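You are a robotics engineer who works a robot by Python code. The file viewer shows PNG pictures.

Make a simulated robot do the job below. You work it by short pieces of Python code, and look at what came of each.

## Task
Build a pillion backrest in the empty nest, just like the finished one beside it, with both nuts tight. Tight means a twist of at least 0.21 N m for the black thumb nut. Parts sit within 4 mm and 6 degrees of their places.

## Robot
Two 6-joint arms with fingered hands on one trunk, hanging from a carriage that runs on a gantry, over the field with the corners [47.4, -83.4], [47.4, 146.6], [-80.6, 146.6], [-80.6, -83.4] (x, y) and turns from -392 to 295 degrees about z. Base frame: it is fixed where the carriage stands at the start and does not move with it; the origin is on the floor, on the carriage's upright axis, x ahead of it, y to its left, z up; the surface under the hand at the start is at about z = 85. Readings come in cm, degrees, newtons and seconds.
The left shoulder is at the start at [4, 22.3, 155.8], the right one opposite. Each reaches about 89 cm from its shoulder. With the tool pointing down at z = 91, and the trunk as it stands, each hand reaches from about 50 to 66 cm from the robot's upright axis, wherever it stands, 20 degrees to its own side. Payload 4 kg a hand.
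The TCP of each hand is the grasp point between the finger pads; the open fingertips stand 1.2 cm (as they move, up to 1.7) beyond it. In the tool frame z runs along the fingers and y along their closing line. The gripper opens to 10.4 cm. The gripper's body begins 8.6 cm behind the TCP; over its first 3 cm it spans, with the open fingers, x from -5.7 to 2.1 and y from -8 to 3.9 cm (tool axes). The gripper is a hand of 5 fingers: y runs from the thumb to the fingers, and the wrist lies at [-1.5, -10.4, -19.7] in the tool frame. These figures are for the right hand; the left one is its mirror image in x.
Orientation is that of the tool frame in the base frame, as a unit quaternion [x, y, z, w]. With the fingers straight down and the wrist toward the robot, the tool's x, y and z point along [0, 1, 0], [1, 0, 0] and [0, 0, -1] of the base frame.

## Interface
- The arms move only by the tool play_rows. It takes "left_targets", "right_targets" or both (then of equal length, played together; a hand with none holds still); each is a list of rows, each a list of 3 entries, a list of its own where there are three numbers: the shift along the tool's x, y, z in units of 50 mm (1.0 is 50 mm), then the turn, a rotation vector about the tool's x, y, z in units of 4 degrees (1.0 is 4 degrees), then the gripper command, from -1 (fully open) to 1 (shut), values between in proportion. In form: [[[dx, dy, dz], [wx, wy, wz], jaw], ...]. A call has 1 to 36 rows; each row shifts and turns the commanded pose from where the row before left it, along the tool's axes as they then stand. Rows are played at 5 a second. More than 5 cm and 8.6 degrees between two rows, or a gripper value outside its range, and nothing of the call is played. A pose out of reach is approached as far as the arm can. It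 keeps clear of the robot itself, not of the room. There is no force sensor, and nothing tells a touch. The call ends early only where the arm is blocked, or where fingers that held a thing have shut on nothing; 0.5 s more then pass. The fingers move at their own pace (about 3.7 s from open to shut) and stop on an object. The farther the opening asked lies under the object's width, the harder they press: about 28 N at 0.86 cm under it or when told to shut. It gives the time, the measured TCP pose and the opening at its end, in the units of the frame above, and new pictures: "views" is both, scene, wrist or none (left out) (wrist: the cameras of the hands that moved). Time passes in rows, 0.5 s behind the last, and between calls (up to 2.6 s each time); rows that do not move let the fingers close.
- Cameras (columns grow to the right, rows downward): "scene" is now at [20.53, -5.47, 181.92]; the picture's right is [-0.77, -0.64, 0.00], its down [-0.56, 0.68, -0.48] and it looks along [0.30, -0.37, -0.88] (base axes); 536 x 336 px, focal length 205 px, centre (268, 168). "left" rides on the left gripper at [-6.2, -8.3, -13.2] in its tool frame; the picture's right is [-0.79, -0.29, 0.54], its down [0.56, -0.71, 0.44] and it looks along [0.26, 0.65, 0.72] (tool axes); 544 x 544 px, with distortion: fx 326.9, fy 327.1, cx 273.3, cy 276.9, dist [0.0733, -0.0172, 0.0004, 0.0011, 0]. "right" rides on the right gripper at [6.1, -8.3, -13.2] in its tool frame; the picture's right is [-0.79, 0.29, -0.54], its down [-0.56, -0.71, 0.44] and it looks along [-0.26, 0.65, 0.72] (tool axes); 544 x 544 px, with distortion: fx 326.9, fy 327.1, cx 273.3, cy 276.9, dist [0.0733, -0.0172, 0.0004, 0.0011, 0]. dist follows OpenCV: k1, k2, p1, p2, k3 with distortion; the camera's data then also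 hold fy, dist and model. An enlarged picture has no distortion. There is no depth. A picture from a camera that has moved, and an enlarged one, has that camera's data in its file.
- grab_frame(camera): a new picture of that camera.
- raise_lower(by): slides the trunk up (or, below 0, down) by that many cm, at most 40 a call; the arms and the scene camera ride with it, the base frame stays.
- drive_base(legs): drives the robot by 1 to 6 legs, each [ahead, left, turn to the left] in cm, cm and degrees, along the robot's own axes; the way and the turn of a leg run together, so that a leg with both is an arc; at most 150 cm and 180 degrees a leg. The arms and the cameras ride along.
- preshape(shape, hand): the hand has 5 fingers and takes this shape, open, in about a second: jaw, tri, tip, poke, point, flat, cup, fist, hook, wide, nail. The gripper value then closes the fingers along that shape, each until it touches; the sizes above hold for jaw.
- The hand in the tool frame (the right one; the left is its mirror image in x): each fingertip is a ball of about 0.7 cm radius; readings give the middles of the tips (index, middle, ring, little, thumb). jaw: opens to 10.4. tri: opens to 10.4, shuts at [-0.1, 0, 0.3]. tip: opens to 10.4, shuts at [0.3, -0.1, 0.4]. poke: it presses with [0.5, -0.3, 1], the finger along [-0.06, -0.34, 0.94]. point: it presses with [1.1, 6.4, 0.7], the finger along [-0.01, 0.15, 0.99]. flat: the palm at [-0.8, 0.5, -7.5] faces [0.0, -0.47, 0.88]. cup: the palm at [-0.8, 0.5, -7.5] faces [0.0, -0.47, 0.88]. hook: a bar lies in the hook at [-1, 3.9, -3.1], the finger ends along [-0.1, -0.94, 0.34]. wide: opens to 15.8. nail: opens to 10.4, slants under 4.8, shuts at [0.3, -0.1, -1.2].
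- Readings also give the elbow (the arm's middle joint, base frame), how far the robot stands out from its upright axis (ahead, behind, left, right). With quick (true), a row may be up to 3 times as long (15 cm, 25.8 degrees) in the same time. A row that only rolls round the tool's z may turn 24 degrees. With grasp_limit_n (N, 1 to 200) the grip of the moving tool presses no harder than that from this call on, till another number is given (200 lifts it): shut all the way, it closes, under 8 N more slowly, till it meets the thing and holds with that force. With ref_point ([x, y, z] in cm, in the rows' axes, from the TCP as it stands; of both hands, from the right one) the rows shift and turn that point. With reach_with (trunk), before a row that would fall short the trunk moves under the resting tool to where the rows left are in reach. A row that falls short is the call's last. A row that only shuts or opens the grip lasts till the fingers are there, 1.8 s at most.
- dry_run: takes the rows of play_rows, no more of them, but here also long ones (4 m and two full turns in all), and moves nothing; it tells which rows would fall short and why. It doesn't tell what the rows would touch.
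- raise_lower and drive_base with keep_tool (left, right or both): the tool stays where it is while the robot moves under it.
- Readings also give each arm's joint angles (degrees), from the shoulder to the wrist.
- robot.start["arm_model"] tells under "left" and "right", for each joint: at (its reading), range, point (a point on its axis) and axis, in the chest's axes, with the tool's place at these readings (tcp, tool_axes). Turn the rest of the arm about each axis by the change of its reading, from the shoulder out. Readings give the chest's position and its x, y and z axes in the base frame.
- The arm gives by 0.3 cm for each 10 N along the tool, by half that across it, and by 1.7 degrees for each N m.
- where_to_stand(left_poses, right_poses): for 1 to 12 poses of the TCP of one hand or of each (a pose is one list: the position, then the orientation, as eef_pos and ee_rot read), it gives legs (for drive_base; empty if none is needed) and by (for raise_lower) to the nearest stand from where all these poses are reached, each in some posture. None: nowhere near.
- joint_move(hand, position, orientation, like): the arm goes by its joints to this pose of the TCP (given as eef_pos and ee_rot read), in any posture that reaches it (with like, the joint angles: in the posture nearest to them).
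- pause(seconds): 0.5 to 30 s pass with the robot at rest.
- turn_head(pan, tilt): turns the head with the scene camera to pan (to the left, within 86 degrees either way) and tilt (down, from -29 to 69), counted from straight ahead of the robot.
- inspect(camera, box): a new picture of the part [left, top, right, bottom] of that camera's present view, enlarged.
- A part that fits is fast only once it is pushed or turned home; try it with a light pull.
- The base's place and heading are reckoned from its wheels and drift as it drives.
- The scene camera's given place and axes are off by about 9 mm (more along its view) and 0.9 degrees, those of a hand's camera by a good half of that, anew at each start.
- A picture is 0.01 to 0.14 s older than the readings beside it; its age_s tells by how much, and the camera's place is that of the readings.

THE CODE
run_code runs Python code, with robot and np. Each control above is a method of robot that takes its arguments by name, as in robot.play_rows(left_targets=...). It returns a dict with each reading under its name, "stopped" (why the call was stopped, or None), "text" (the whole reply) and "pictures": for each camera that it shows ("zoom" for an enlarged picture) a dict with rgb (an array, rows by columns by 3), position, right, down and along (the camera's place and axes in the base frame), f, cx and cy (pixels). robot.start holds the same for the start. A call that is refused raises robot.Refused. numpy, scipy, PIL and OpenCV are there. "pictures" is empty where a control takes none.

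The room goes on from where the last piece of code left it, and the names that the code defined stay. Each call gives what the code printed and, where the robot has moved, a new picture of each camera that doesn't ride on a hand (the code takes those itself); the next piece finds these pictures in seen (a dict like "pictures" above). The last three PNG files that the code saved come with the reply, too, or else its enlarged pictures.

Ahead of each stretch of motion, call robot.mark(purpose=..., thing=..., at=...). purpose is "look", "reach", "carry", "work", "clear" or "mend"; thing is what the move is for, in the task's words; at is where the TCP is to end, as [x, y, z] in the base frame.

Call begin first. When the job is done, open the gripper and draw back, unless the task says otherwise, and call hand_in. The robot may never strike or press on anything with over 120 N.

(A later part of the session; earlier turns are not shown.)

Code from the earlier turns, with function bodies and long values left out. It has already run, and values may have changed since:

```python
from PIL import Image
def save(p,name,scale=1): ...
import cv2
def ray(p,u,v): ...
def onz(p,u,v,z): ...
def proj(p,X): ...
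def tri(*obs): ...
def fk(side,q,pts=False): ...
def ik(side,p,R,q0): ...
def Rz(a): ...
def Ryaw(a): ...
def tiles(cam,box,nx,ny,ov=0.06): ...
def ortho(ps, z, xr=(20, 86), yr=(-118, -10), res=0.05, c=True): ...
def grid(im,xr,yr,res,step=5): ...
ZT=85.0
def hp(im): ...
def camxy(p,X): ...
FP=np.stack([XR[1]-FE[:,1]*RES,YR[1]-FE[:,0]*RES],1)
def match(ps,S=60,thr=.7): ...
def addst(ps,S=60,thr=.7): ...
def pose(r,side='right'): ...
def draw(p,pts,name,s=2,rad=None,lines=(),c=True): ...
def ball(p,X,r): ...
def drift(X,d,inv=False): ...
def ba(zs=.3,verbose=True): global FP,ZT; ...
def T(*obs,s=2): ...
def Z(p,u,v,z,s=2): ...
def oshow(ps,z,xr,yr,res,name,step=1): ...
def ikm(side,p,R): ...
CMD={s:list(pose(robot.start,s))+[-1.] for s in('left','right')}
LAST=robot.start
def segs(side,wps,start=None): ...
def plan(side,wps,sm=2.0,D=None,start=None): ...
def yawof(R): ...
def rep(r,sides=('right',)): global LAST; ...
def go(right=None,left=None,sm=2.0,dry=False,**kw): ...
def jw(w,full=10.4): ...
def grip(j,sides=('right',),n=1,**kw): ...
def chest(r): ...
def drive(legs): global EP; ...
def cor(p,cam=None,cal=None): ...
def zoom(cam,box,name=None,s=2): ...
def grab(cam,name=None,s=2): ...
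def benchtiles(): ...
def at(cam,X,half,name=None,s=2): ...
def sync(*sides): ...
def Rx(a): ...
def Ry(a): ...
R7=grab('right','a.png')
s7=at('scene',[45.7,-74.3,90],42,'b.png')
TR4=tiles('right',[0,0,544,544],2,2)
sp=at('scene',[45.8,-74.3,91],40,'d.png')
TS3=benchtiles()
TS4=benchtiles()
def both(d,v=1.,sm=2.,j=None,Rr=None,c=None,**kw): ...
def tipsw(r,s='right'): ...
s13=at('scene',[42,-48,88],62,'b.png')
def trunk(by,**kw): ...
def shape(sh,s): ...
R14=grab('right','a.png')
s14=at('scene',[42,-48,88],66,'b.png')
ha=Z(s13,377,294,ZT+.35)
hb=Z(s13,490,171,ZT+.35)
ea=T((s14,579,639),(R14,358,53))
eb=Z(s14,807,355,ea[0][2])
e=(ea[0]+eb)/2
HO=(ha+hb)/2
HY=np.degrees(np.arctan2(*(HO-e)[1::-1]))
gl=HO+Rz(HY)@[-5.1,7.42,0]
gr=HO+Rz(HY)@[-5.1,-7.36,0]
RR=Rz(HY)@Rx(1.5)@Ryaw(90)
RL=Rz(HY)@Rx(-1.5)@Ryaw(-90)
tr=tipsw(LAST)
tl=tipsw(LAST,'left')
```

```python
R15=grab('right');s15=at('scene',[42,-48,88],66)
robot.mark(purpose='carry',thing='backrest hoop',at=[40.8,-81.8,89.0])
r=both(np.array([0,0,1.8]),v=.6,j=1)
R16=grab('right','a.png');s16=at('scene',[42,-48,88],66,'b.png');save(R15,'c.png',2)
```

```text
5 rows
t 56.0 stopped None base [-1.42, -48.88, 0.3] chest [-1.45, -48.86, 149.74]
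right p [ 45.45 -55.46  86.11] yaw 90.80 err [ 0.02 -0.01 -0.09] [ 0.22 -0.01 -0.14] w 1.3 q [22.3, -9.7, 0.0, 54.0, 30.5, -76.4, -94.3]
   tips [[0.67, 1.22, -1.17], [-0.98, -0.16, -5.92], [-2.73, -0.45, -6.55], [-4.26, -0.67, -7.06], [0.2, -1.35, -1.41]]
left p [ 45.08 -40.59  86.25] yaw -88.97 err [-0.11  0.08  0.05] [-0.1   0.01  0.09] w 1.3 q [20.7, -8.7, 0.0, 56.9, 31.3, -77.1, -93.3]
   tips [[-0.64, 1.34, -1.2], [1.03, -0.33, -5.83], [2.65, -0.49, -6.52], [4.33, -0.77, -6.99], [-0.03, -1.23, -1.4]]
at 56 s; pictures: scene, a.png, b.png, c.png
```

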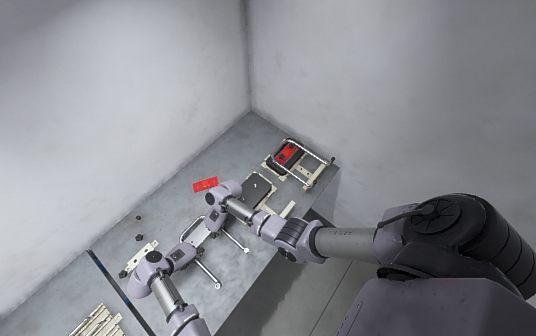

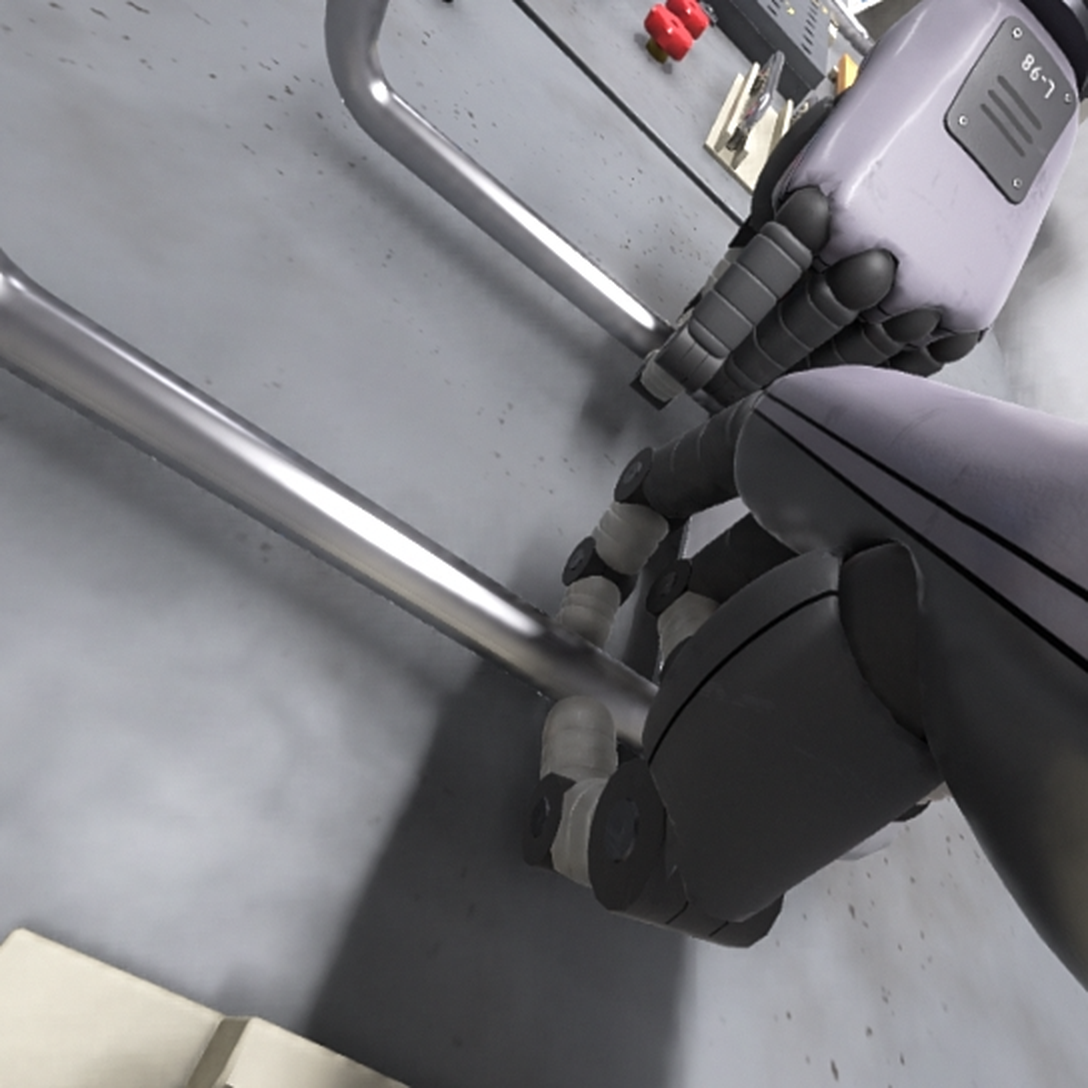

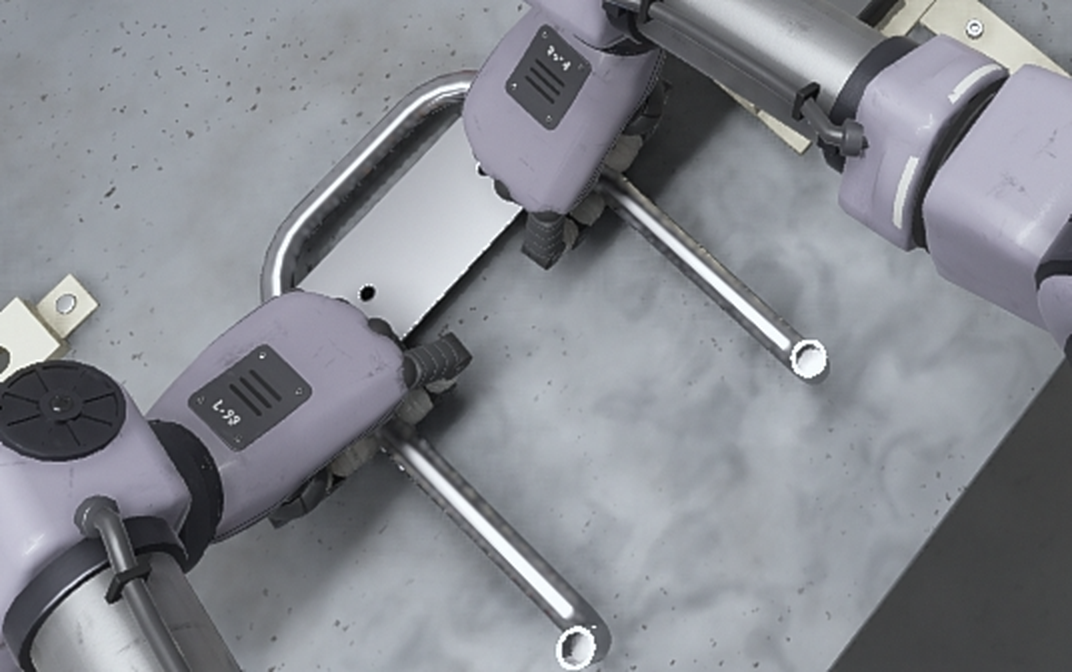

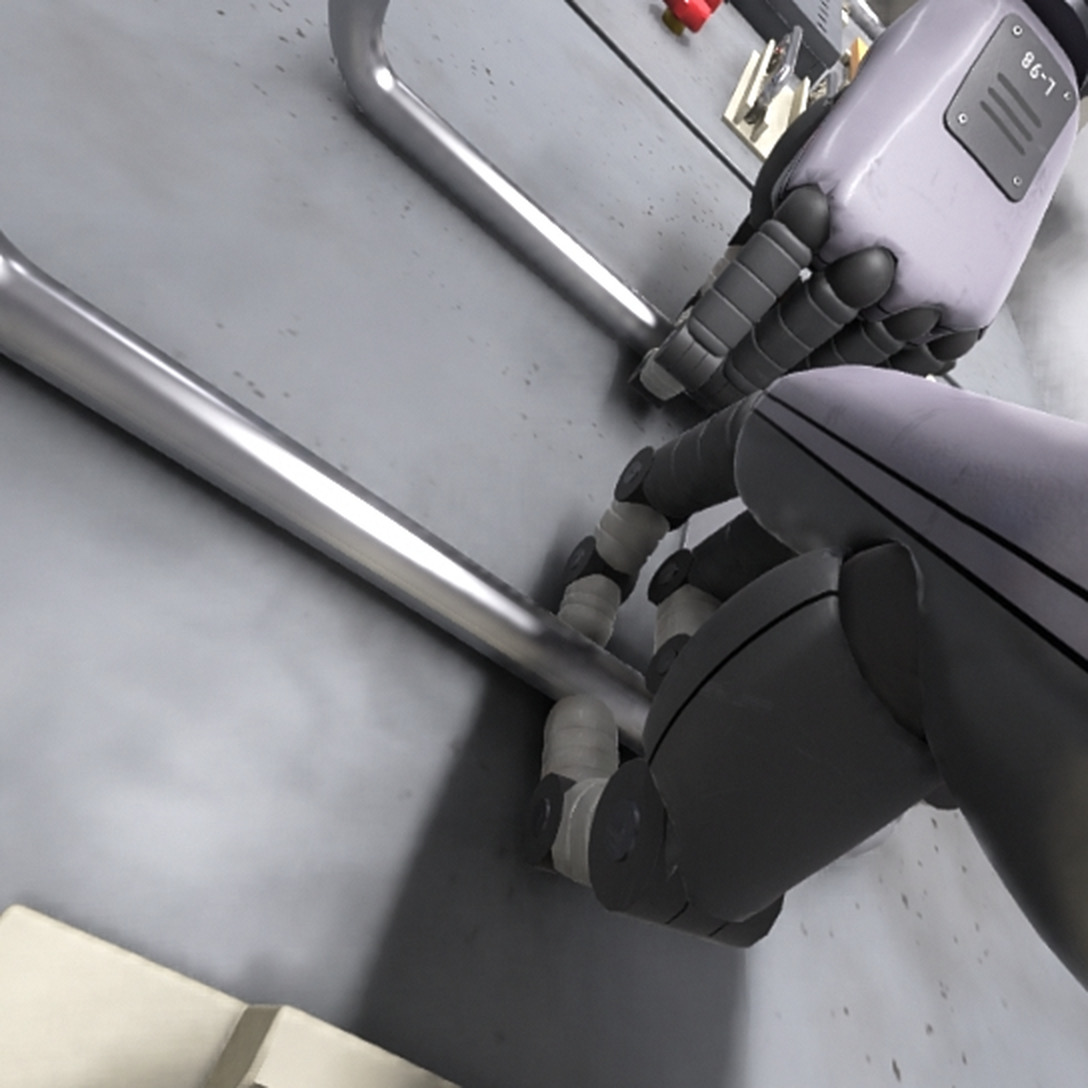

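```python
SA=T((s7,454,387),(R7,429,685));SB=Z(sp,610,240,SA[0][2]);print(SA,SB);SM=(SA[0]+SB)/2
r=trunk(6.3)
if min(r['right_width'],r['left_width'])>1:
    d=Rz(-.3)@np.r_[(SM-HO)[:2],0];print(d)
    r=drive([[d[0],d[1],0]])
    TS5=benchtiles();addst(TS5,S=25);TR7=tiles('right',[0,0,544,544],2,2);addst(TR7,S=25);ba()
R17=grab('right','a.png');s17=at('scene',[38,-74.3,95],66,'b.png');L17=grab('left','c.png')
```

```text
(array([ 45.84, -70.35,  92.2 ]), [0.08, 0.08]) [ 45.94 -78.42  92.2 ]
t 57.4 stopped None base [-1.42, -48.88, 0.3] chest [-1.42, -48.88, 156.2]
right p [ 45.25 -55.46  92.34] yaw 90.80 err [-0.18 -0.01  6.14] [ 0.22  0.11 -0.14] w 1.3 q [22.6, -9.7, 0.0, 53.0, 30.7, -75.9, -94.6]
   tips [[0.67, 1.22, -1.17], [-0.98, -0.16, -5.92], [-2.73, -0.45, -6.55], [-4.26, -0.67, -7.06], [0.2, -1.35, -1.41]]
left p [ 45.08 -40.48  92.43] yaw -88.97 err [-0.11  0.19  6.23] [-0.11  0.13  0.09] w 1.29 q [21.0, -8.6, 0.0, 56.1, 31.4, -76.8, -93.5]
   tips [[-0.64, 1.34, -1.2], [1.03, -0.33, -5.83], [2.65, -0.49, -6.52], [4.33, -0.77, -6.99], [-0.03, -1.23, -1.4]]
[ -4.66 -26.36   0.  ]
t 59.5 stopped None base [-5.93, -74.81, 0.4] chest [-5.98, -75.0, 156.03]
right p [ 40.95 -81.54  92.3 ] yaw 90.80 err [0. 0. 0.] [0. 0. 0.] w 1.3 q [22.6, -9.7, 0.0, 53.2, 30.7, -75.9, -94.6]
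   tips [[0.67, 1.22, -1.17], [-0.98, -0.16, -5.92], [-2.73, -0.45, -6.55], [-4.26, -0.67, -7.06], [0.2, -1.35, -1.41]]
left p [ 40.6  -66.67  92.51] yaw -89.08 err [0. 0. 0.] [ 0.   -0.12  0.  ] w 1.29 q [21.0, -8.7, 0.0, 56.3, 31.4, -76.8, -93.4]
   tips [[-0.64, 1.34, -1.2], [1.03, -0.33, -5.83], [2.65, -0.49, -6.52], [4.33, -0.77, -6.99], [-0.03, -1.23, -1.4]]
[53.0, 9.4, 28.6, 28.7]
scene 360 matches; shift [-0.01 -0.04] spread [0.06 0.1 ]
right 18 matches; shift [0.05 0.13] spread [0.13 0.16]
scene [-0.62  0.95 -0.47 -0.08  0.84 -0.16] sd [0.04 0.05 0.1  0.02 0.04 0.06]
right [-0.07 -0.26 -0.03  0.41 -0.34  0.07] sd [0.04 0.03 0.05 0.04 0.04 0.05]
z 85.23 sd 0.08 drift {3: array([0., 0., 0.]), 0: array([ 0.04, -0.31, -0.01]), 1: array([-0.  , -0.16,  0.01]), 2: array([-0.03, -0.14,  0.01])}
med err [0.007, 0.006, 0.011, 0.01, 0.011, 0.011, 0.007, 0.01, 0.009, 0.01, 0.006, 0.01, 0.007] max station [0.07 0.04 0.12 0.08 0.1  0.06]
at 60 s; pictures: scene, a.png, b.png, c.png
```

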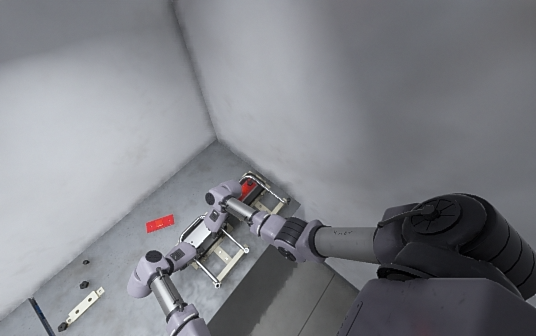

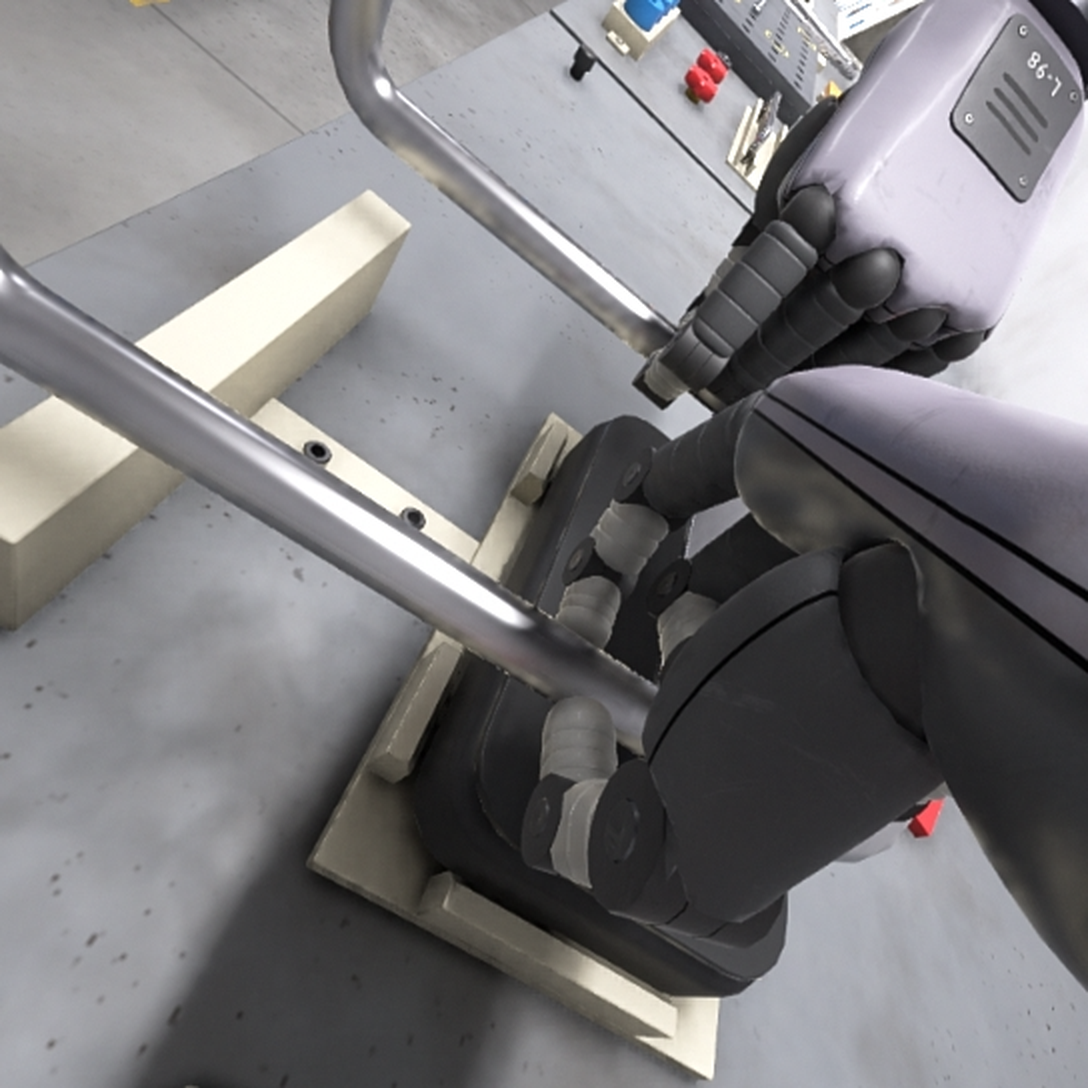

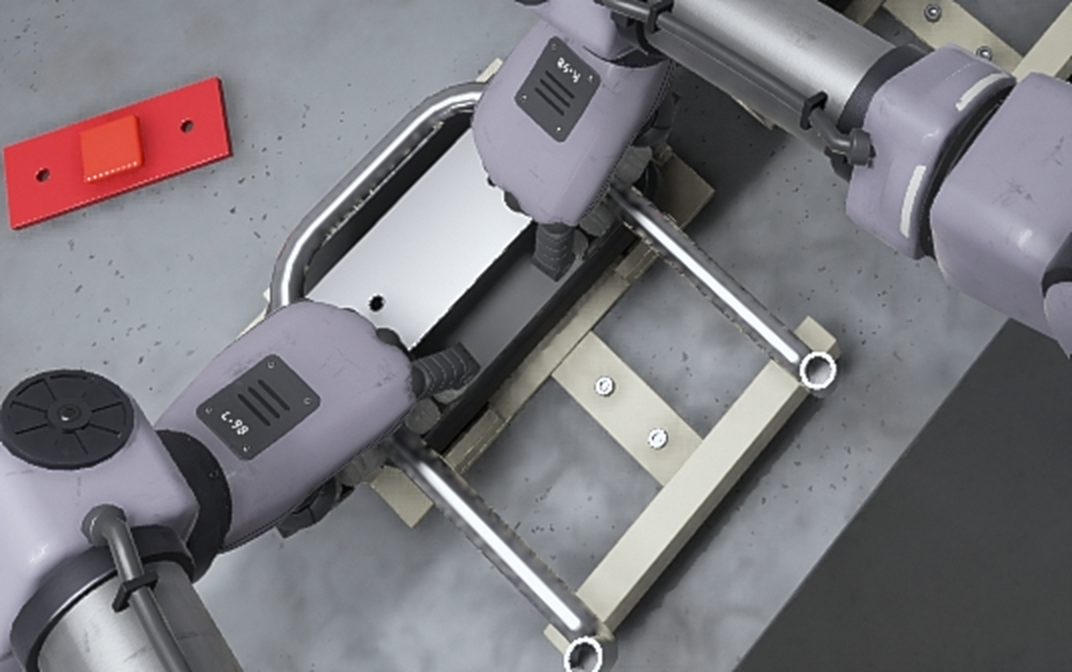

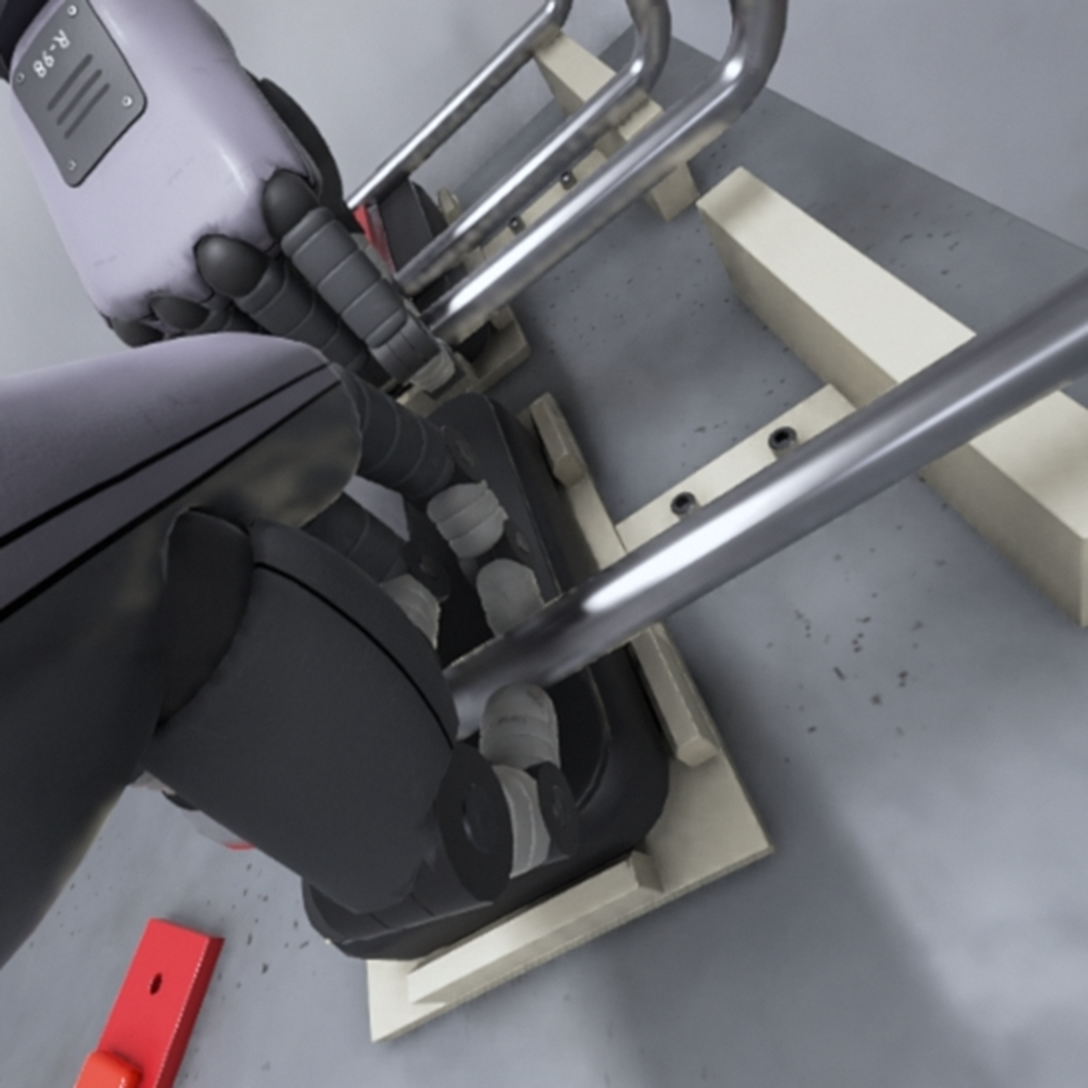

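```python
def refine(p,S=10,thr=.65):
    ids,P=match([p],S,thr)
    if len(ids)<3: print('no ref',len(ids));return p
    d=np.median(FP[ids]-P[:,:2],0);q=dict(p);q['position']=np.array(p['position'])+np.r_[d,0];print('ref',len(ids),d,(FP[ids]-P[:,:2]).std(0));return q
def crop(p,X,name=None,h=24,k=14,marks=(),lines=()):
    q=cor(p);u,v=proj(q,X)[0];u0,v0=int(round(u))-h,int(round(v))-h
    M=np.array([[k,0,(.5-u0)*k-.5],[0,k,(.5-v0)*k-.5]]);im=cv2.warpAffine(np.asarray(p['rgb'],np.uint8),M,(2*h*k,2*h*k),flags=cv2.INTER_CUBIC)
    for L in lines:
        uv=(proj(q,L)+.5-[u0,v0])*k-.5
        for a in uv: cv2.circle(im,(int(round(a[0])),int(round(a[1]))),1,(0,255,0),-1)
    if name: Image.fromarray(im).save(name)
    return im
def circ(X,r,n=24):
    t=np.linspace(0,2*np.pi,n+1);return np.array(X,float)+r*np.c_[np.cos(t),np.sin(t),0*t]
def ocrop(ps,X,h=1.2,res=.006,rs=(.3,)):
    xr=(X[0]-h,X[0]+h);yr=(X[1]-h,X[1]+h);im=ortho(ps,X[2],xr,yr,res)[:int(2*h/res)-1,:int(2*h/res)-1].copy();c=int(round(h/res))
    for r_ in rs:
        for t in np.arange(0,360,10): cv2.circle(im,(int(round(c+r_/res*np.cos(np.radians(t)))),int(round(c+r_/res*np.sin(np.radians(t))))),1,(0,255,0),-1)
    cv2.drawMarker(im,(c,c),(255,0,0),cv2.MARKER_CROSS,10,1);return im
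def sheet(ims,name,nc=3):
    H=max(i.shape[0] for i in ims);W=max(i.shape[1] for i in ims);nr=-(-len(ims)//nc);o=np.zeros((H*nr,W*nc,3),np.uint8)
    for k,i in enumerate(ims): o[k//nc*H:k//nc*H+i.shape[0],k%nc*W:k%nc*W+i.shape[1]]=i
    Image.fromarray(o).save(name)
s7r=refine(s7);spr=refine(sp);R7r=refine(R7)
SA=Z(s7r,454,387,92.2);SB=Z(spr,610,240,92.2);print(SA,SB,T((s7r,454,387),(R7r,429,685)))
s18=refine(at('scene',[48,-73,93],42,'b.png'));s19=refine(at('scene',[27,-74,97],42,'c.png'));s17r=refine(s17)
zh=ZT+.35+(92.4-84.4)+.1
ha=Z(s17r,376,302,zh);print(zh,ha)
sheet([ocrop([s7r],SA),ocrop([spr],SB),ocrop(TR4,SA),ocrop(TS3,SB),ocrop(TS4,SB),ocrop([s18],ha,rs=(.4,))],'a.png')
```

```text
ref 22 [0.04 0.01] [0.01 0.01]
ref 29 [0.02 0.01] [0.08 0.11]
ref 164 [ 0.11 -0.12] [0.03 0.04]
[ 45.87 -70.58  92.2 ] [ 45.93 -78.57  92.2 ] (array([ 45.78, -70.51,  92.45]), [0.02, 0.02])
ref 24 [ 0.03 -0.06] [0.01 0.01]
no ref 1
ref 33 [-0.02 -0.06] [0.01 0.02]
93.68259343027512 [ 45.74 -70.24  93.68]
at 60 s; pictures: b.png, c.png, a.png
```

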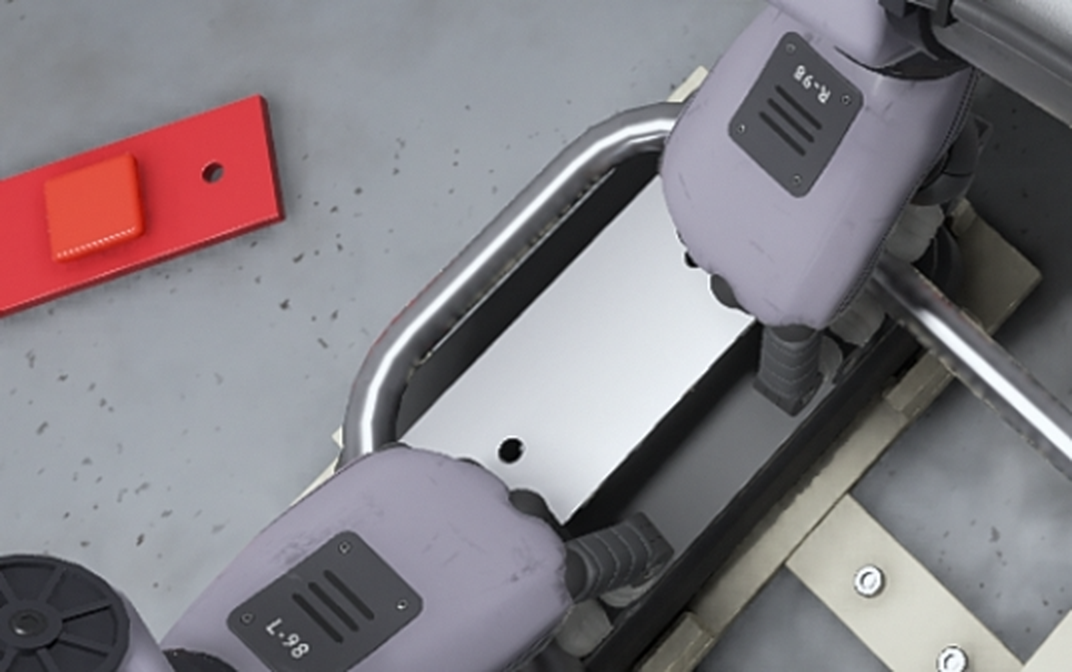

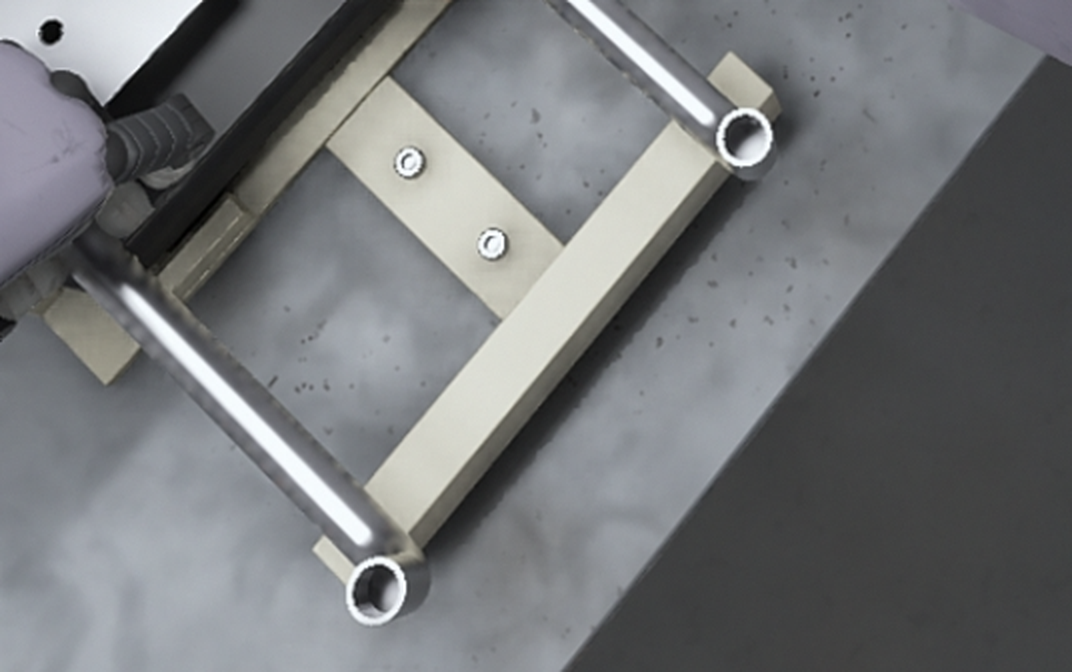

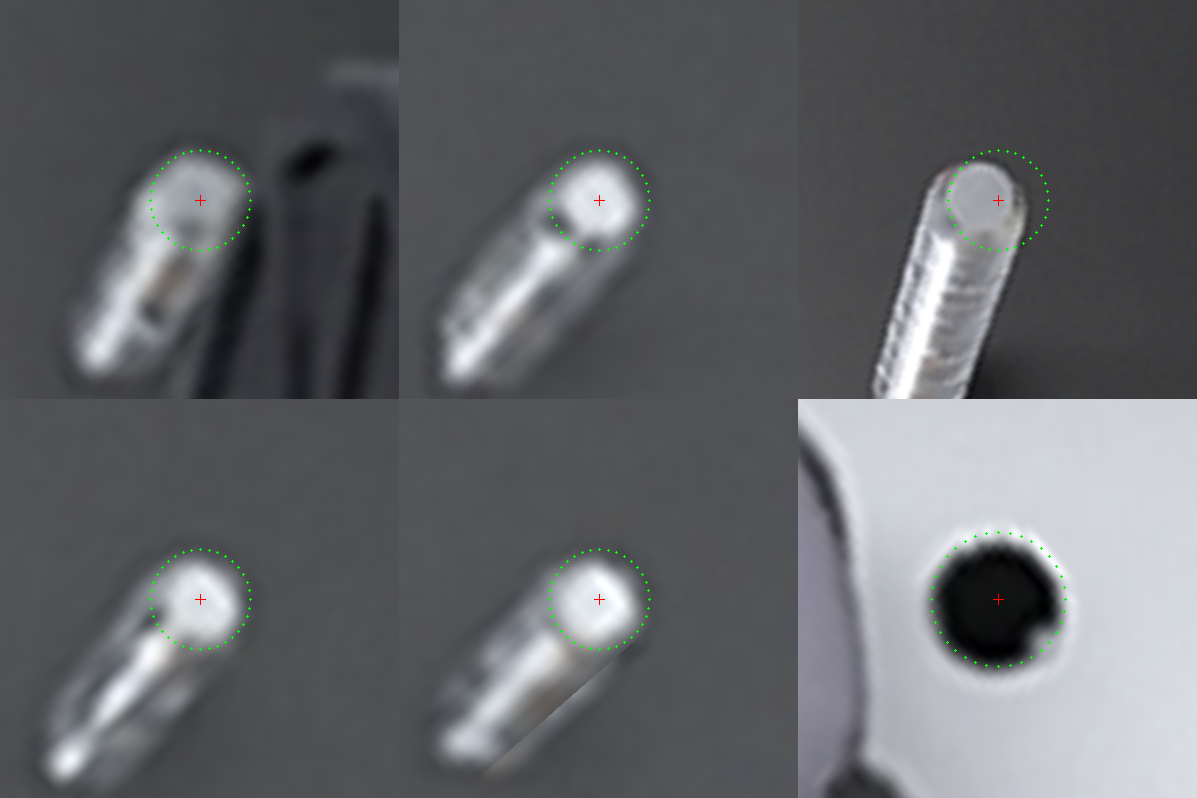

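```python
ea=Z(s19,376,590,zh+6.6-.45);eb=Z(s19,744,137,zh+6.6-.45);hb=Z(s18,696,256,zh);print(ea,eb,hb,np.linalg.norm(ea-eb))
y1=np.degrees(np.arctan2(-(ea-eb)[0],(ea-eb)[1]));HO=ha+Rz(y1)@[0,-4,0];y2=np.degrees(np.arctan2(*(HO-(ea+eb)/2-[0,-.06,0])[1::-1]));print(y1,y2)
SA=np.array([45.86,-70.56,92.3]);SB=np.array([45.90,-78.55,92.3])
dy=.3-(y1+y2)/2;d=SA-ha;d[2]=-.85;print(d,dy)
robot.mark(purpose='carry',thing='backrest hoop',at=[40.9,-81.85,89.0])
sync('right','left')
r=both(d,v=.4,Rr=Rz(dy),c=ha,sm=1.5)
zh2=zh+(r['right_eef_pos'][2]+r['left_eef_pos'][2])/2-92.405
s20=refine(at('scene',[48,-73,93],42,'b.png'))
sheet([ocrop([s20],np.r_[SA[:2],zh2],rs=(.4,)),ocrop([s20],np.r_[SB[:2],zh2],rs=(.4,)),ocrop([s20],SA,rs=(.2,.3))],'a.png');print(zh2)
```

```text
[ 25.54 -66.92  99.83] [ 25.65 -81.84  99.83] [ 45.73 -78.18  93.68] 14.925351515005863
0.4193558971003789 0.5810246423775813
[ 0.12 -0.32 -0.85] -0.2001902697389802
4 rows
t 61.0 stopped None base [-5.98, -75.16, 0.4] chest [-5.98, -75.05, 156.03]
right p [ 41.12 -81.8   91.48] yaw 90.46 err [0.09 0.05 0.03] [ 0.11 -0.11 -0.15] w 1.29 q [23.8, -9.1, 0.0, 49.7, 31.7, -73.9, -95.8]
   tips [[0.67, 1.22, -1.17], [-0.98, -0.16, -5.92], [-2.73, -0.45, -6.55], [-4.26, -0.67, -7.06], [0.2, -1.35, -1.41]]
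left p [ 40.63 -67.07  91.66] yaw -88.97 err [-0.1  -0.09 -0.  ] [0.   0.   0.31] w 1.29 q [22.2, -8.7, 0.0, 52.7, 31.7, -74.7, -94.6]
   tips [[-0.64, 1.34, -1.2], [1.03, -0.33, -5.83], [2.65, -0.49, -6.52], [4.33, -0.77, -6.99], [-0.03, -1.23, -1.4]]
ref 25 [ 0.04 -0.05] [0.01 0.01]
92.84759343027511
at 61 s; pictures: scene, b.png, a.png
```

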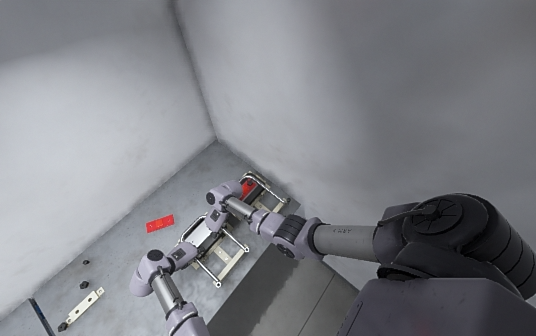

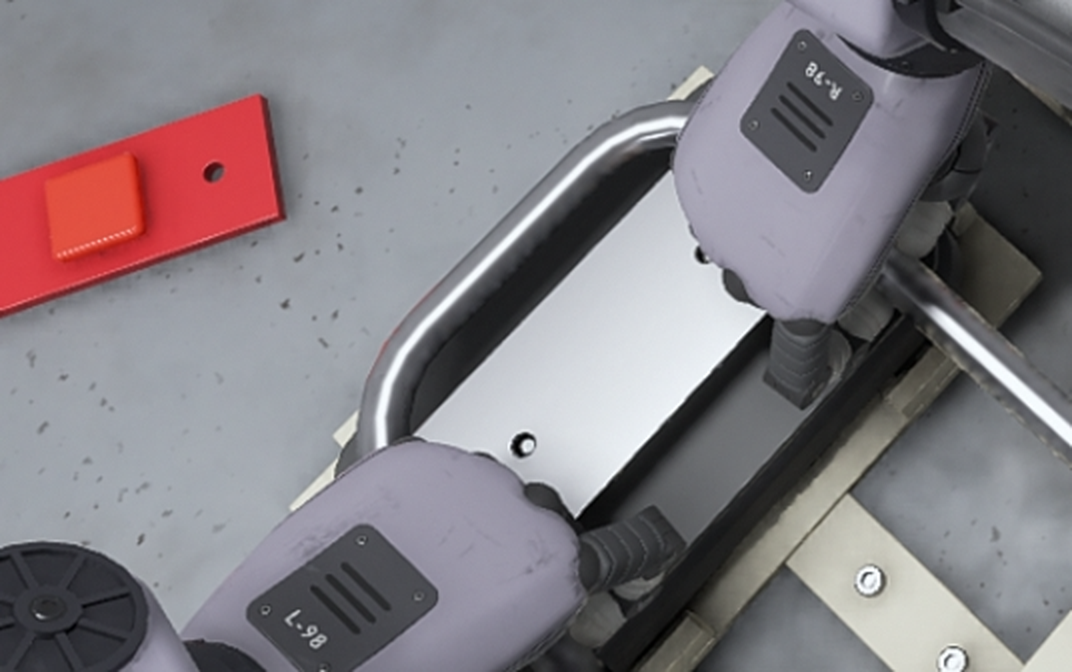

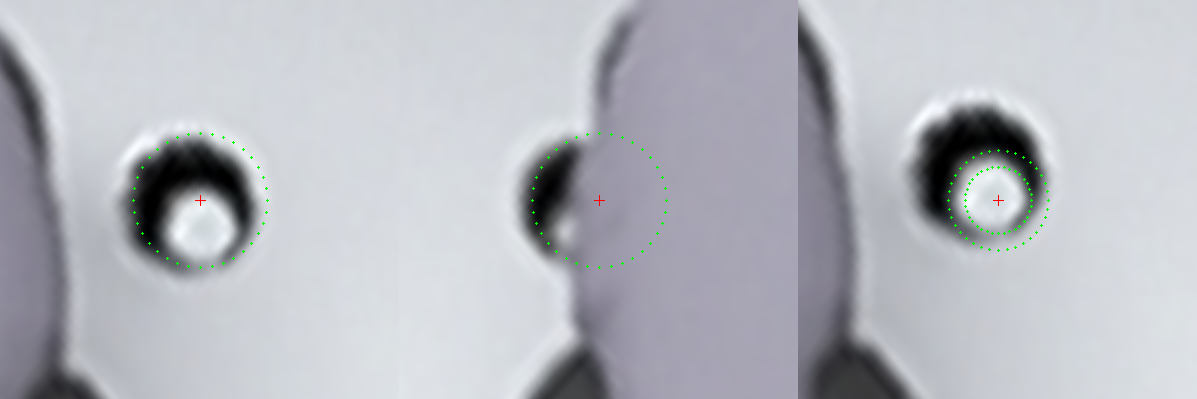

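```python
sync('right','left')
r=both(np.array([.02,-.05,-1.0]),v=.35,sm=1.5)
zh2=zh+(r['right_eef_pos'][2]+r['left_eef_pos'][2])/2-92.405
s20=refine(at('scene',[48,-73,93],42,'b.png'));R18=grab('right','c.png',1)
sheet([ocrop([s20],np.r_[SA[:2],zh2],rs=(.4,)),ocrop([s20],np.r_[SB[:2],zh2],rs=(.4,)),ocrop([s20],SA,rs=(.2,.3))],'a.png');print(zh2)
```

```text
5 rows
t 62.4 stopped None base [-5.98, -75.16, 0.4] chest [-5.99, -75.05, 156.03]
right p [ 40.99 -82.07  90.33] yaw 90.46 err [-0.15 -0.22 -0.15] [-0.  0. -0.] w 1.29 q [25.4, -8.7, 0.0, 44.9, 32.8, -71.3, -97.6]
   tips [[0.67, 1.22, -1.17], [-0.98, -0.16, -5.92], [-2.73, -0.45, -6.55], [-4.26, -0.67, -7.06], [0.2, -1.35, -1.41]]
left p [ 40.7  -67.01  90.65] yaw -89.08 err [ 0.05  0.11 -0.01] [-0.   -0.   -0.11] w 1.29 q [23.7, -8.5, 0.0, 48.5, 32.4, -72.4, -96.1]
   tips [[-0.64, 1.34, -1.2], [1.03, -0.33, -5.83], [2.65, -0.49, -6.52], [4.33, -0.77, -6.99], [-0.03, -1.23, -1.4]]
ref 25 [ 0.03 -0.04] [0.   0.01]
91.76759343027513
at 62 s; pictures: scene, b.png, c.png, a.png
```

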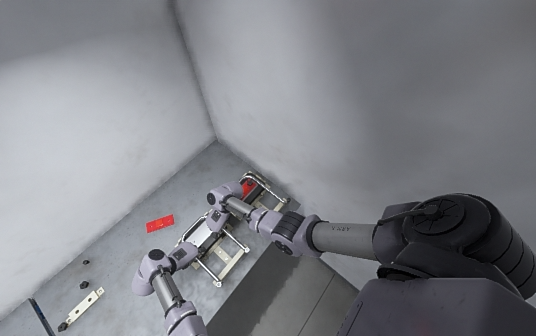

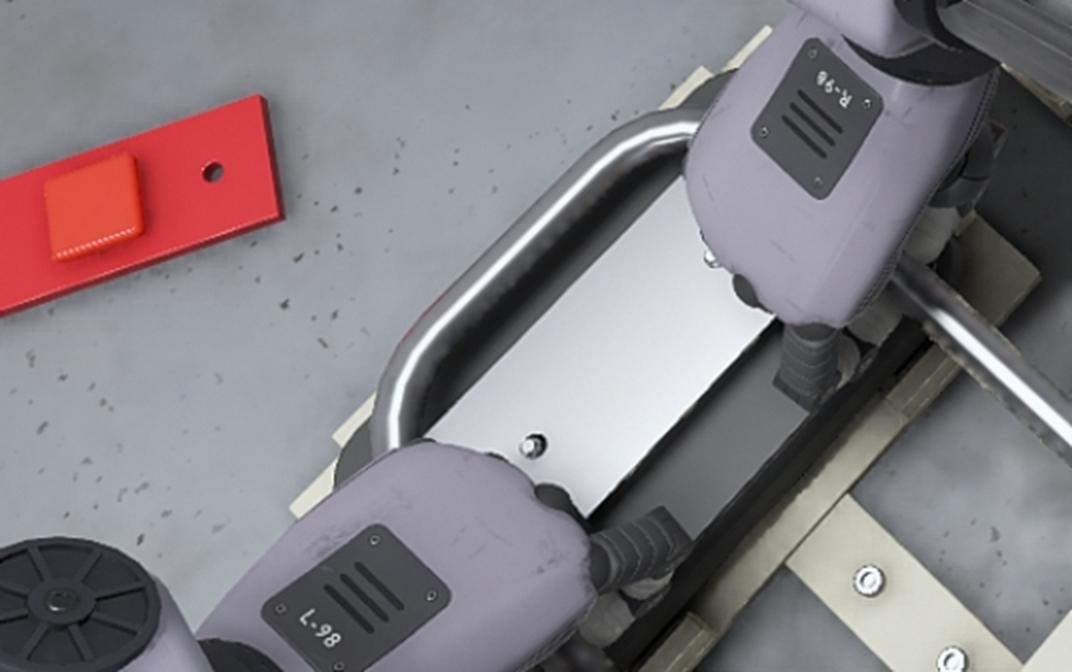

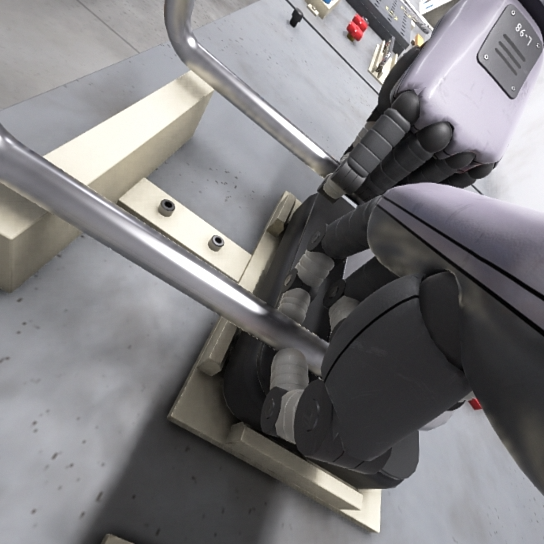

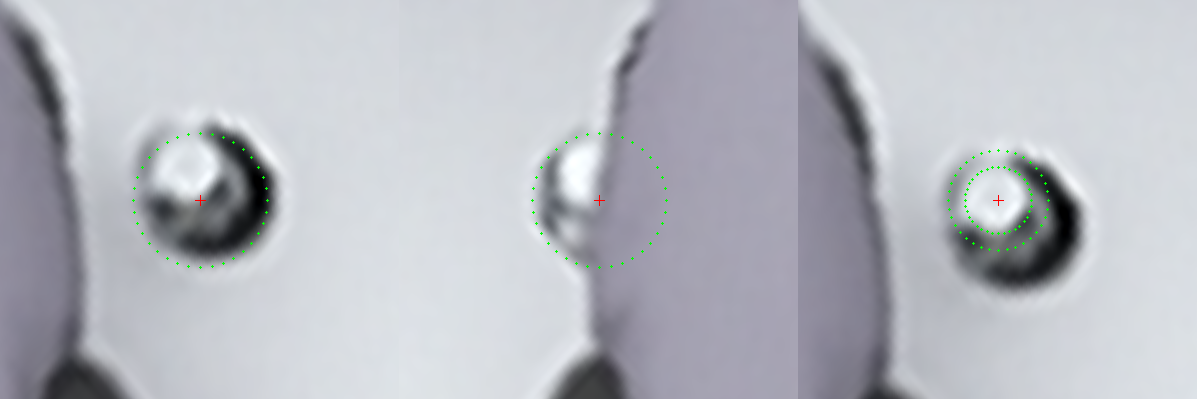

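```python
sync('right','left')
r=go([dict(p=CMD['right'][0]*[1,1,0]+[0,.08,88.98],v=.6)],[dict(p=CMD['left'][0]*[1,1,0]+[0,0,89.05],v=.6)],sm=1.5)
robot.mark(purpose='clear',thing='backrest hoop',at=[42,-82.5,94])
r=grip(jw(3.4),('right','left'));sync('right','left')
r=go([dict(p=CMD['right'][0]+[0,0,2],v=1.5),dict(p=[42,-82.5,94],v=2.5,j=jw(4.2))],[dict(p=CMD['left'][0]+[0,0,2],v=1.5),dict(p=[41.5,-66,94],v=2.5)])
s21=refine(at('scene',[42,-76,92],62,'b.png'));R19=grab('right','a.png');L19=grab('left','c.png')
```

```text
5 rows
t 63.6 stopped None base [-5.98, -75.16, 0.4] chest [-5.98, -75.05, 156.05]
right p [ 40.94 -81.96  89.24] yaw 90.46 err [-0.05  0.03  0.26] [-0.    0.11  0.  ] w 1.29 q [27.9, -8.4, 0.0, 38.3, 34.1, -67.8, -100.0]
   tips [[0.67, 1.22, -1.17], [-0.98, -0.16, -5.92], [-2.73, -0.45, -6.55], [-4.26, -0.67, -7.06], [0.2, -1.35, -1.41]]
left p [ 40.78 -67.14  89.18] yaw -89.08 err [ 0.08 -0.13  0.13] [-0.12  0.11 -0.  ] w 1.32 q [26.5, -8.1, 0.0, 40.8, 34.0, -68.3, -98.9]
   tips [[-0.64, 1.34, -1.2], [1.03, -0.33, -5.83], [2.65, -0.49, -6.52], [4.33, -0.77, -6.99], [-0.03, -1.23, -1.4]]
t 65.7 stopped None base [-5.98, -75.16, 0.4] chest [-5.95, -74.93, 156.11]
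right p [ 40.93 -81.96  89.21] yaw 90.69 err [-0.06  0.03  0.23] [-0.12  0.11  0.23] w 3.29 q [28.1, -8.5, 0.0, 37.9, 34.1, -67.8, -100.1]
   tips [[0.78, 2.0, -1.32], [-1.07, -0.35, -4.84], [-2.59, -0.7, -5.71], [-4.19, -0.89, -6.29], [0.18, -2.51, -1.26]]
left p [ 40.72 -67.12  89.04] yaw -89.08 err [ 0.02 -0.11 -0.01] [-0.11 -0.    0.  ] w 3.41 q [26.8, -8.1, 0.0, 40.1, 34.1, -68.0, -99.2]
   tips [[-0.86, 2.15, -1.27], [1.01, -0.41, -4.76], [2.52, -0.68, -5.59], [4.15, -1.02, -6.2], [-0.09, -2.52, -1.32]]
5 rows
t 67.1 stopped None base [-5.98, -75.16, 0.4] chest [-5.95, -74.91, 156.1]
right p [ 42.17 -82.47  93.94] yaw 90.69 err [ 0.17  0.03 -0.06] [-0. -0. -0.] w 4.1 q [23.4, -8.9, 0.0, 55.4, 31.2, -78.6, -93.2]
   tips [[0.82, 2.68, -1.25], [-0.96, -0.34, -4.7], [-2.61, -0.72, -5.43], [-4.21, -1.03, -6.18], [0.07, -2.84, -1.31]]
left p [ 41.47 -66.2   94.17] yaw -89.08 err [-0.03 -0.2   0.17] [ 0.12 -0.11  0.  ] w 3.45 q [21.5, -8.2, 0.0, 58.6, 31.5, -79.5, -92.2]
   tips [[-0.83, 2.32, -1.2], [1.02, -0.42, -4.68], [2.66, -0.71, -5.46], [4.15, -1.02, -6.2], [-0.05, -2.54, -1.36]]
ref 37 [-0.01 -0.05] [0.01 0.01]
at 67 s; pictures: scene, b.png, a.png, c.png
```

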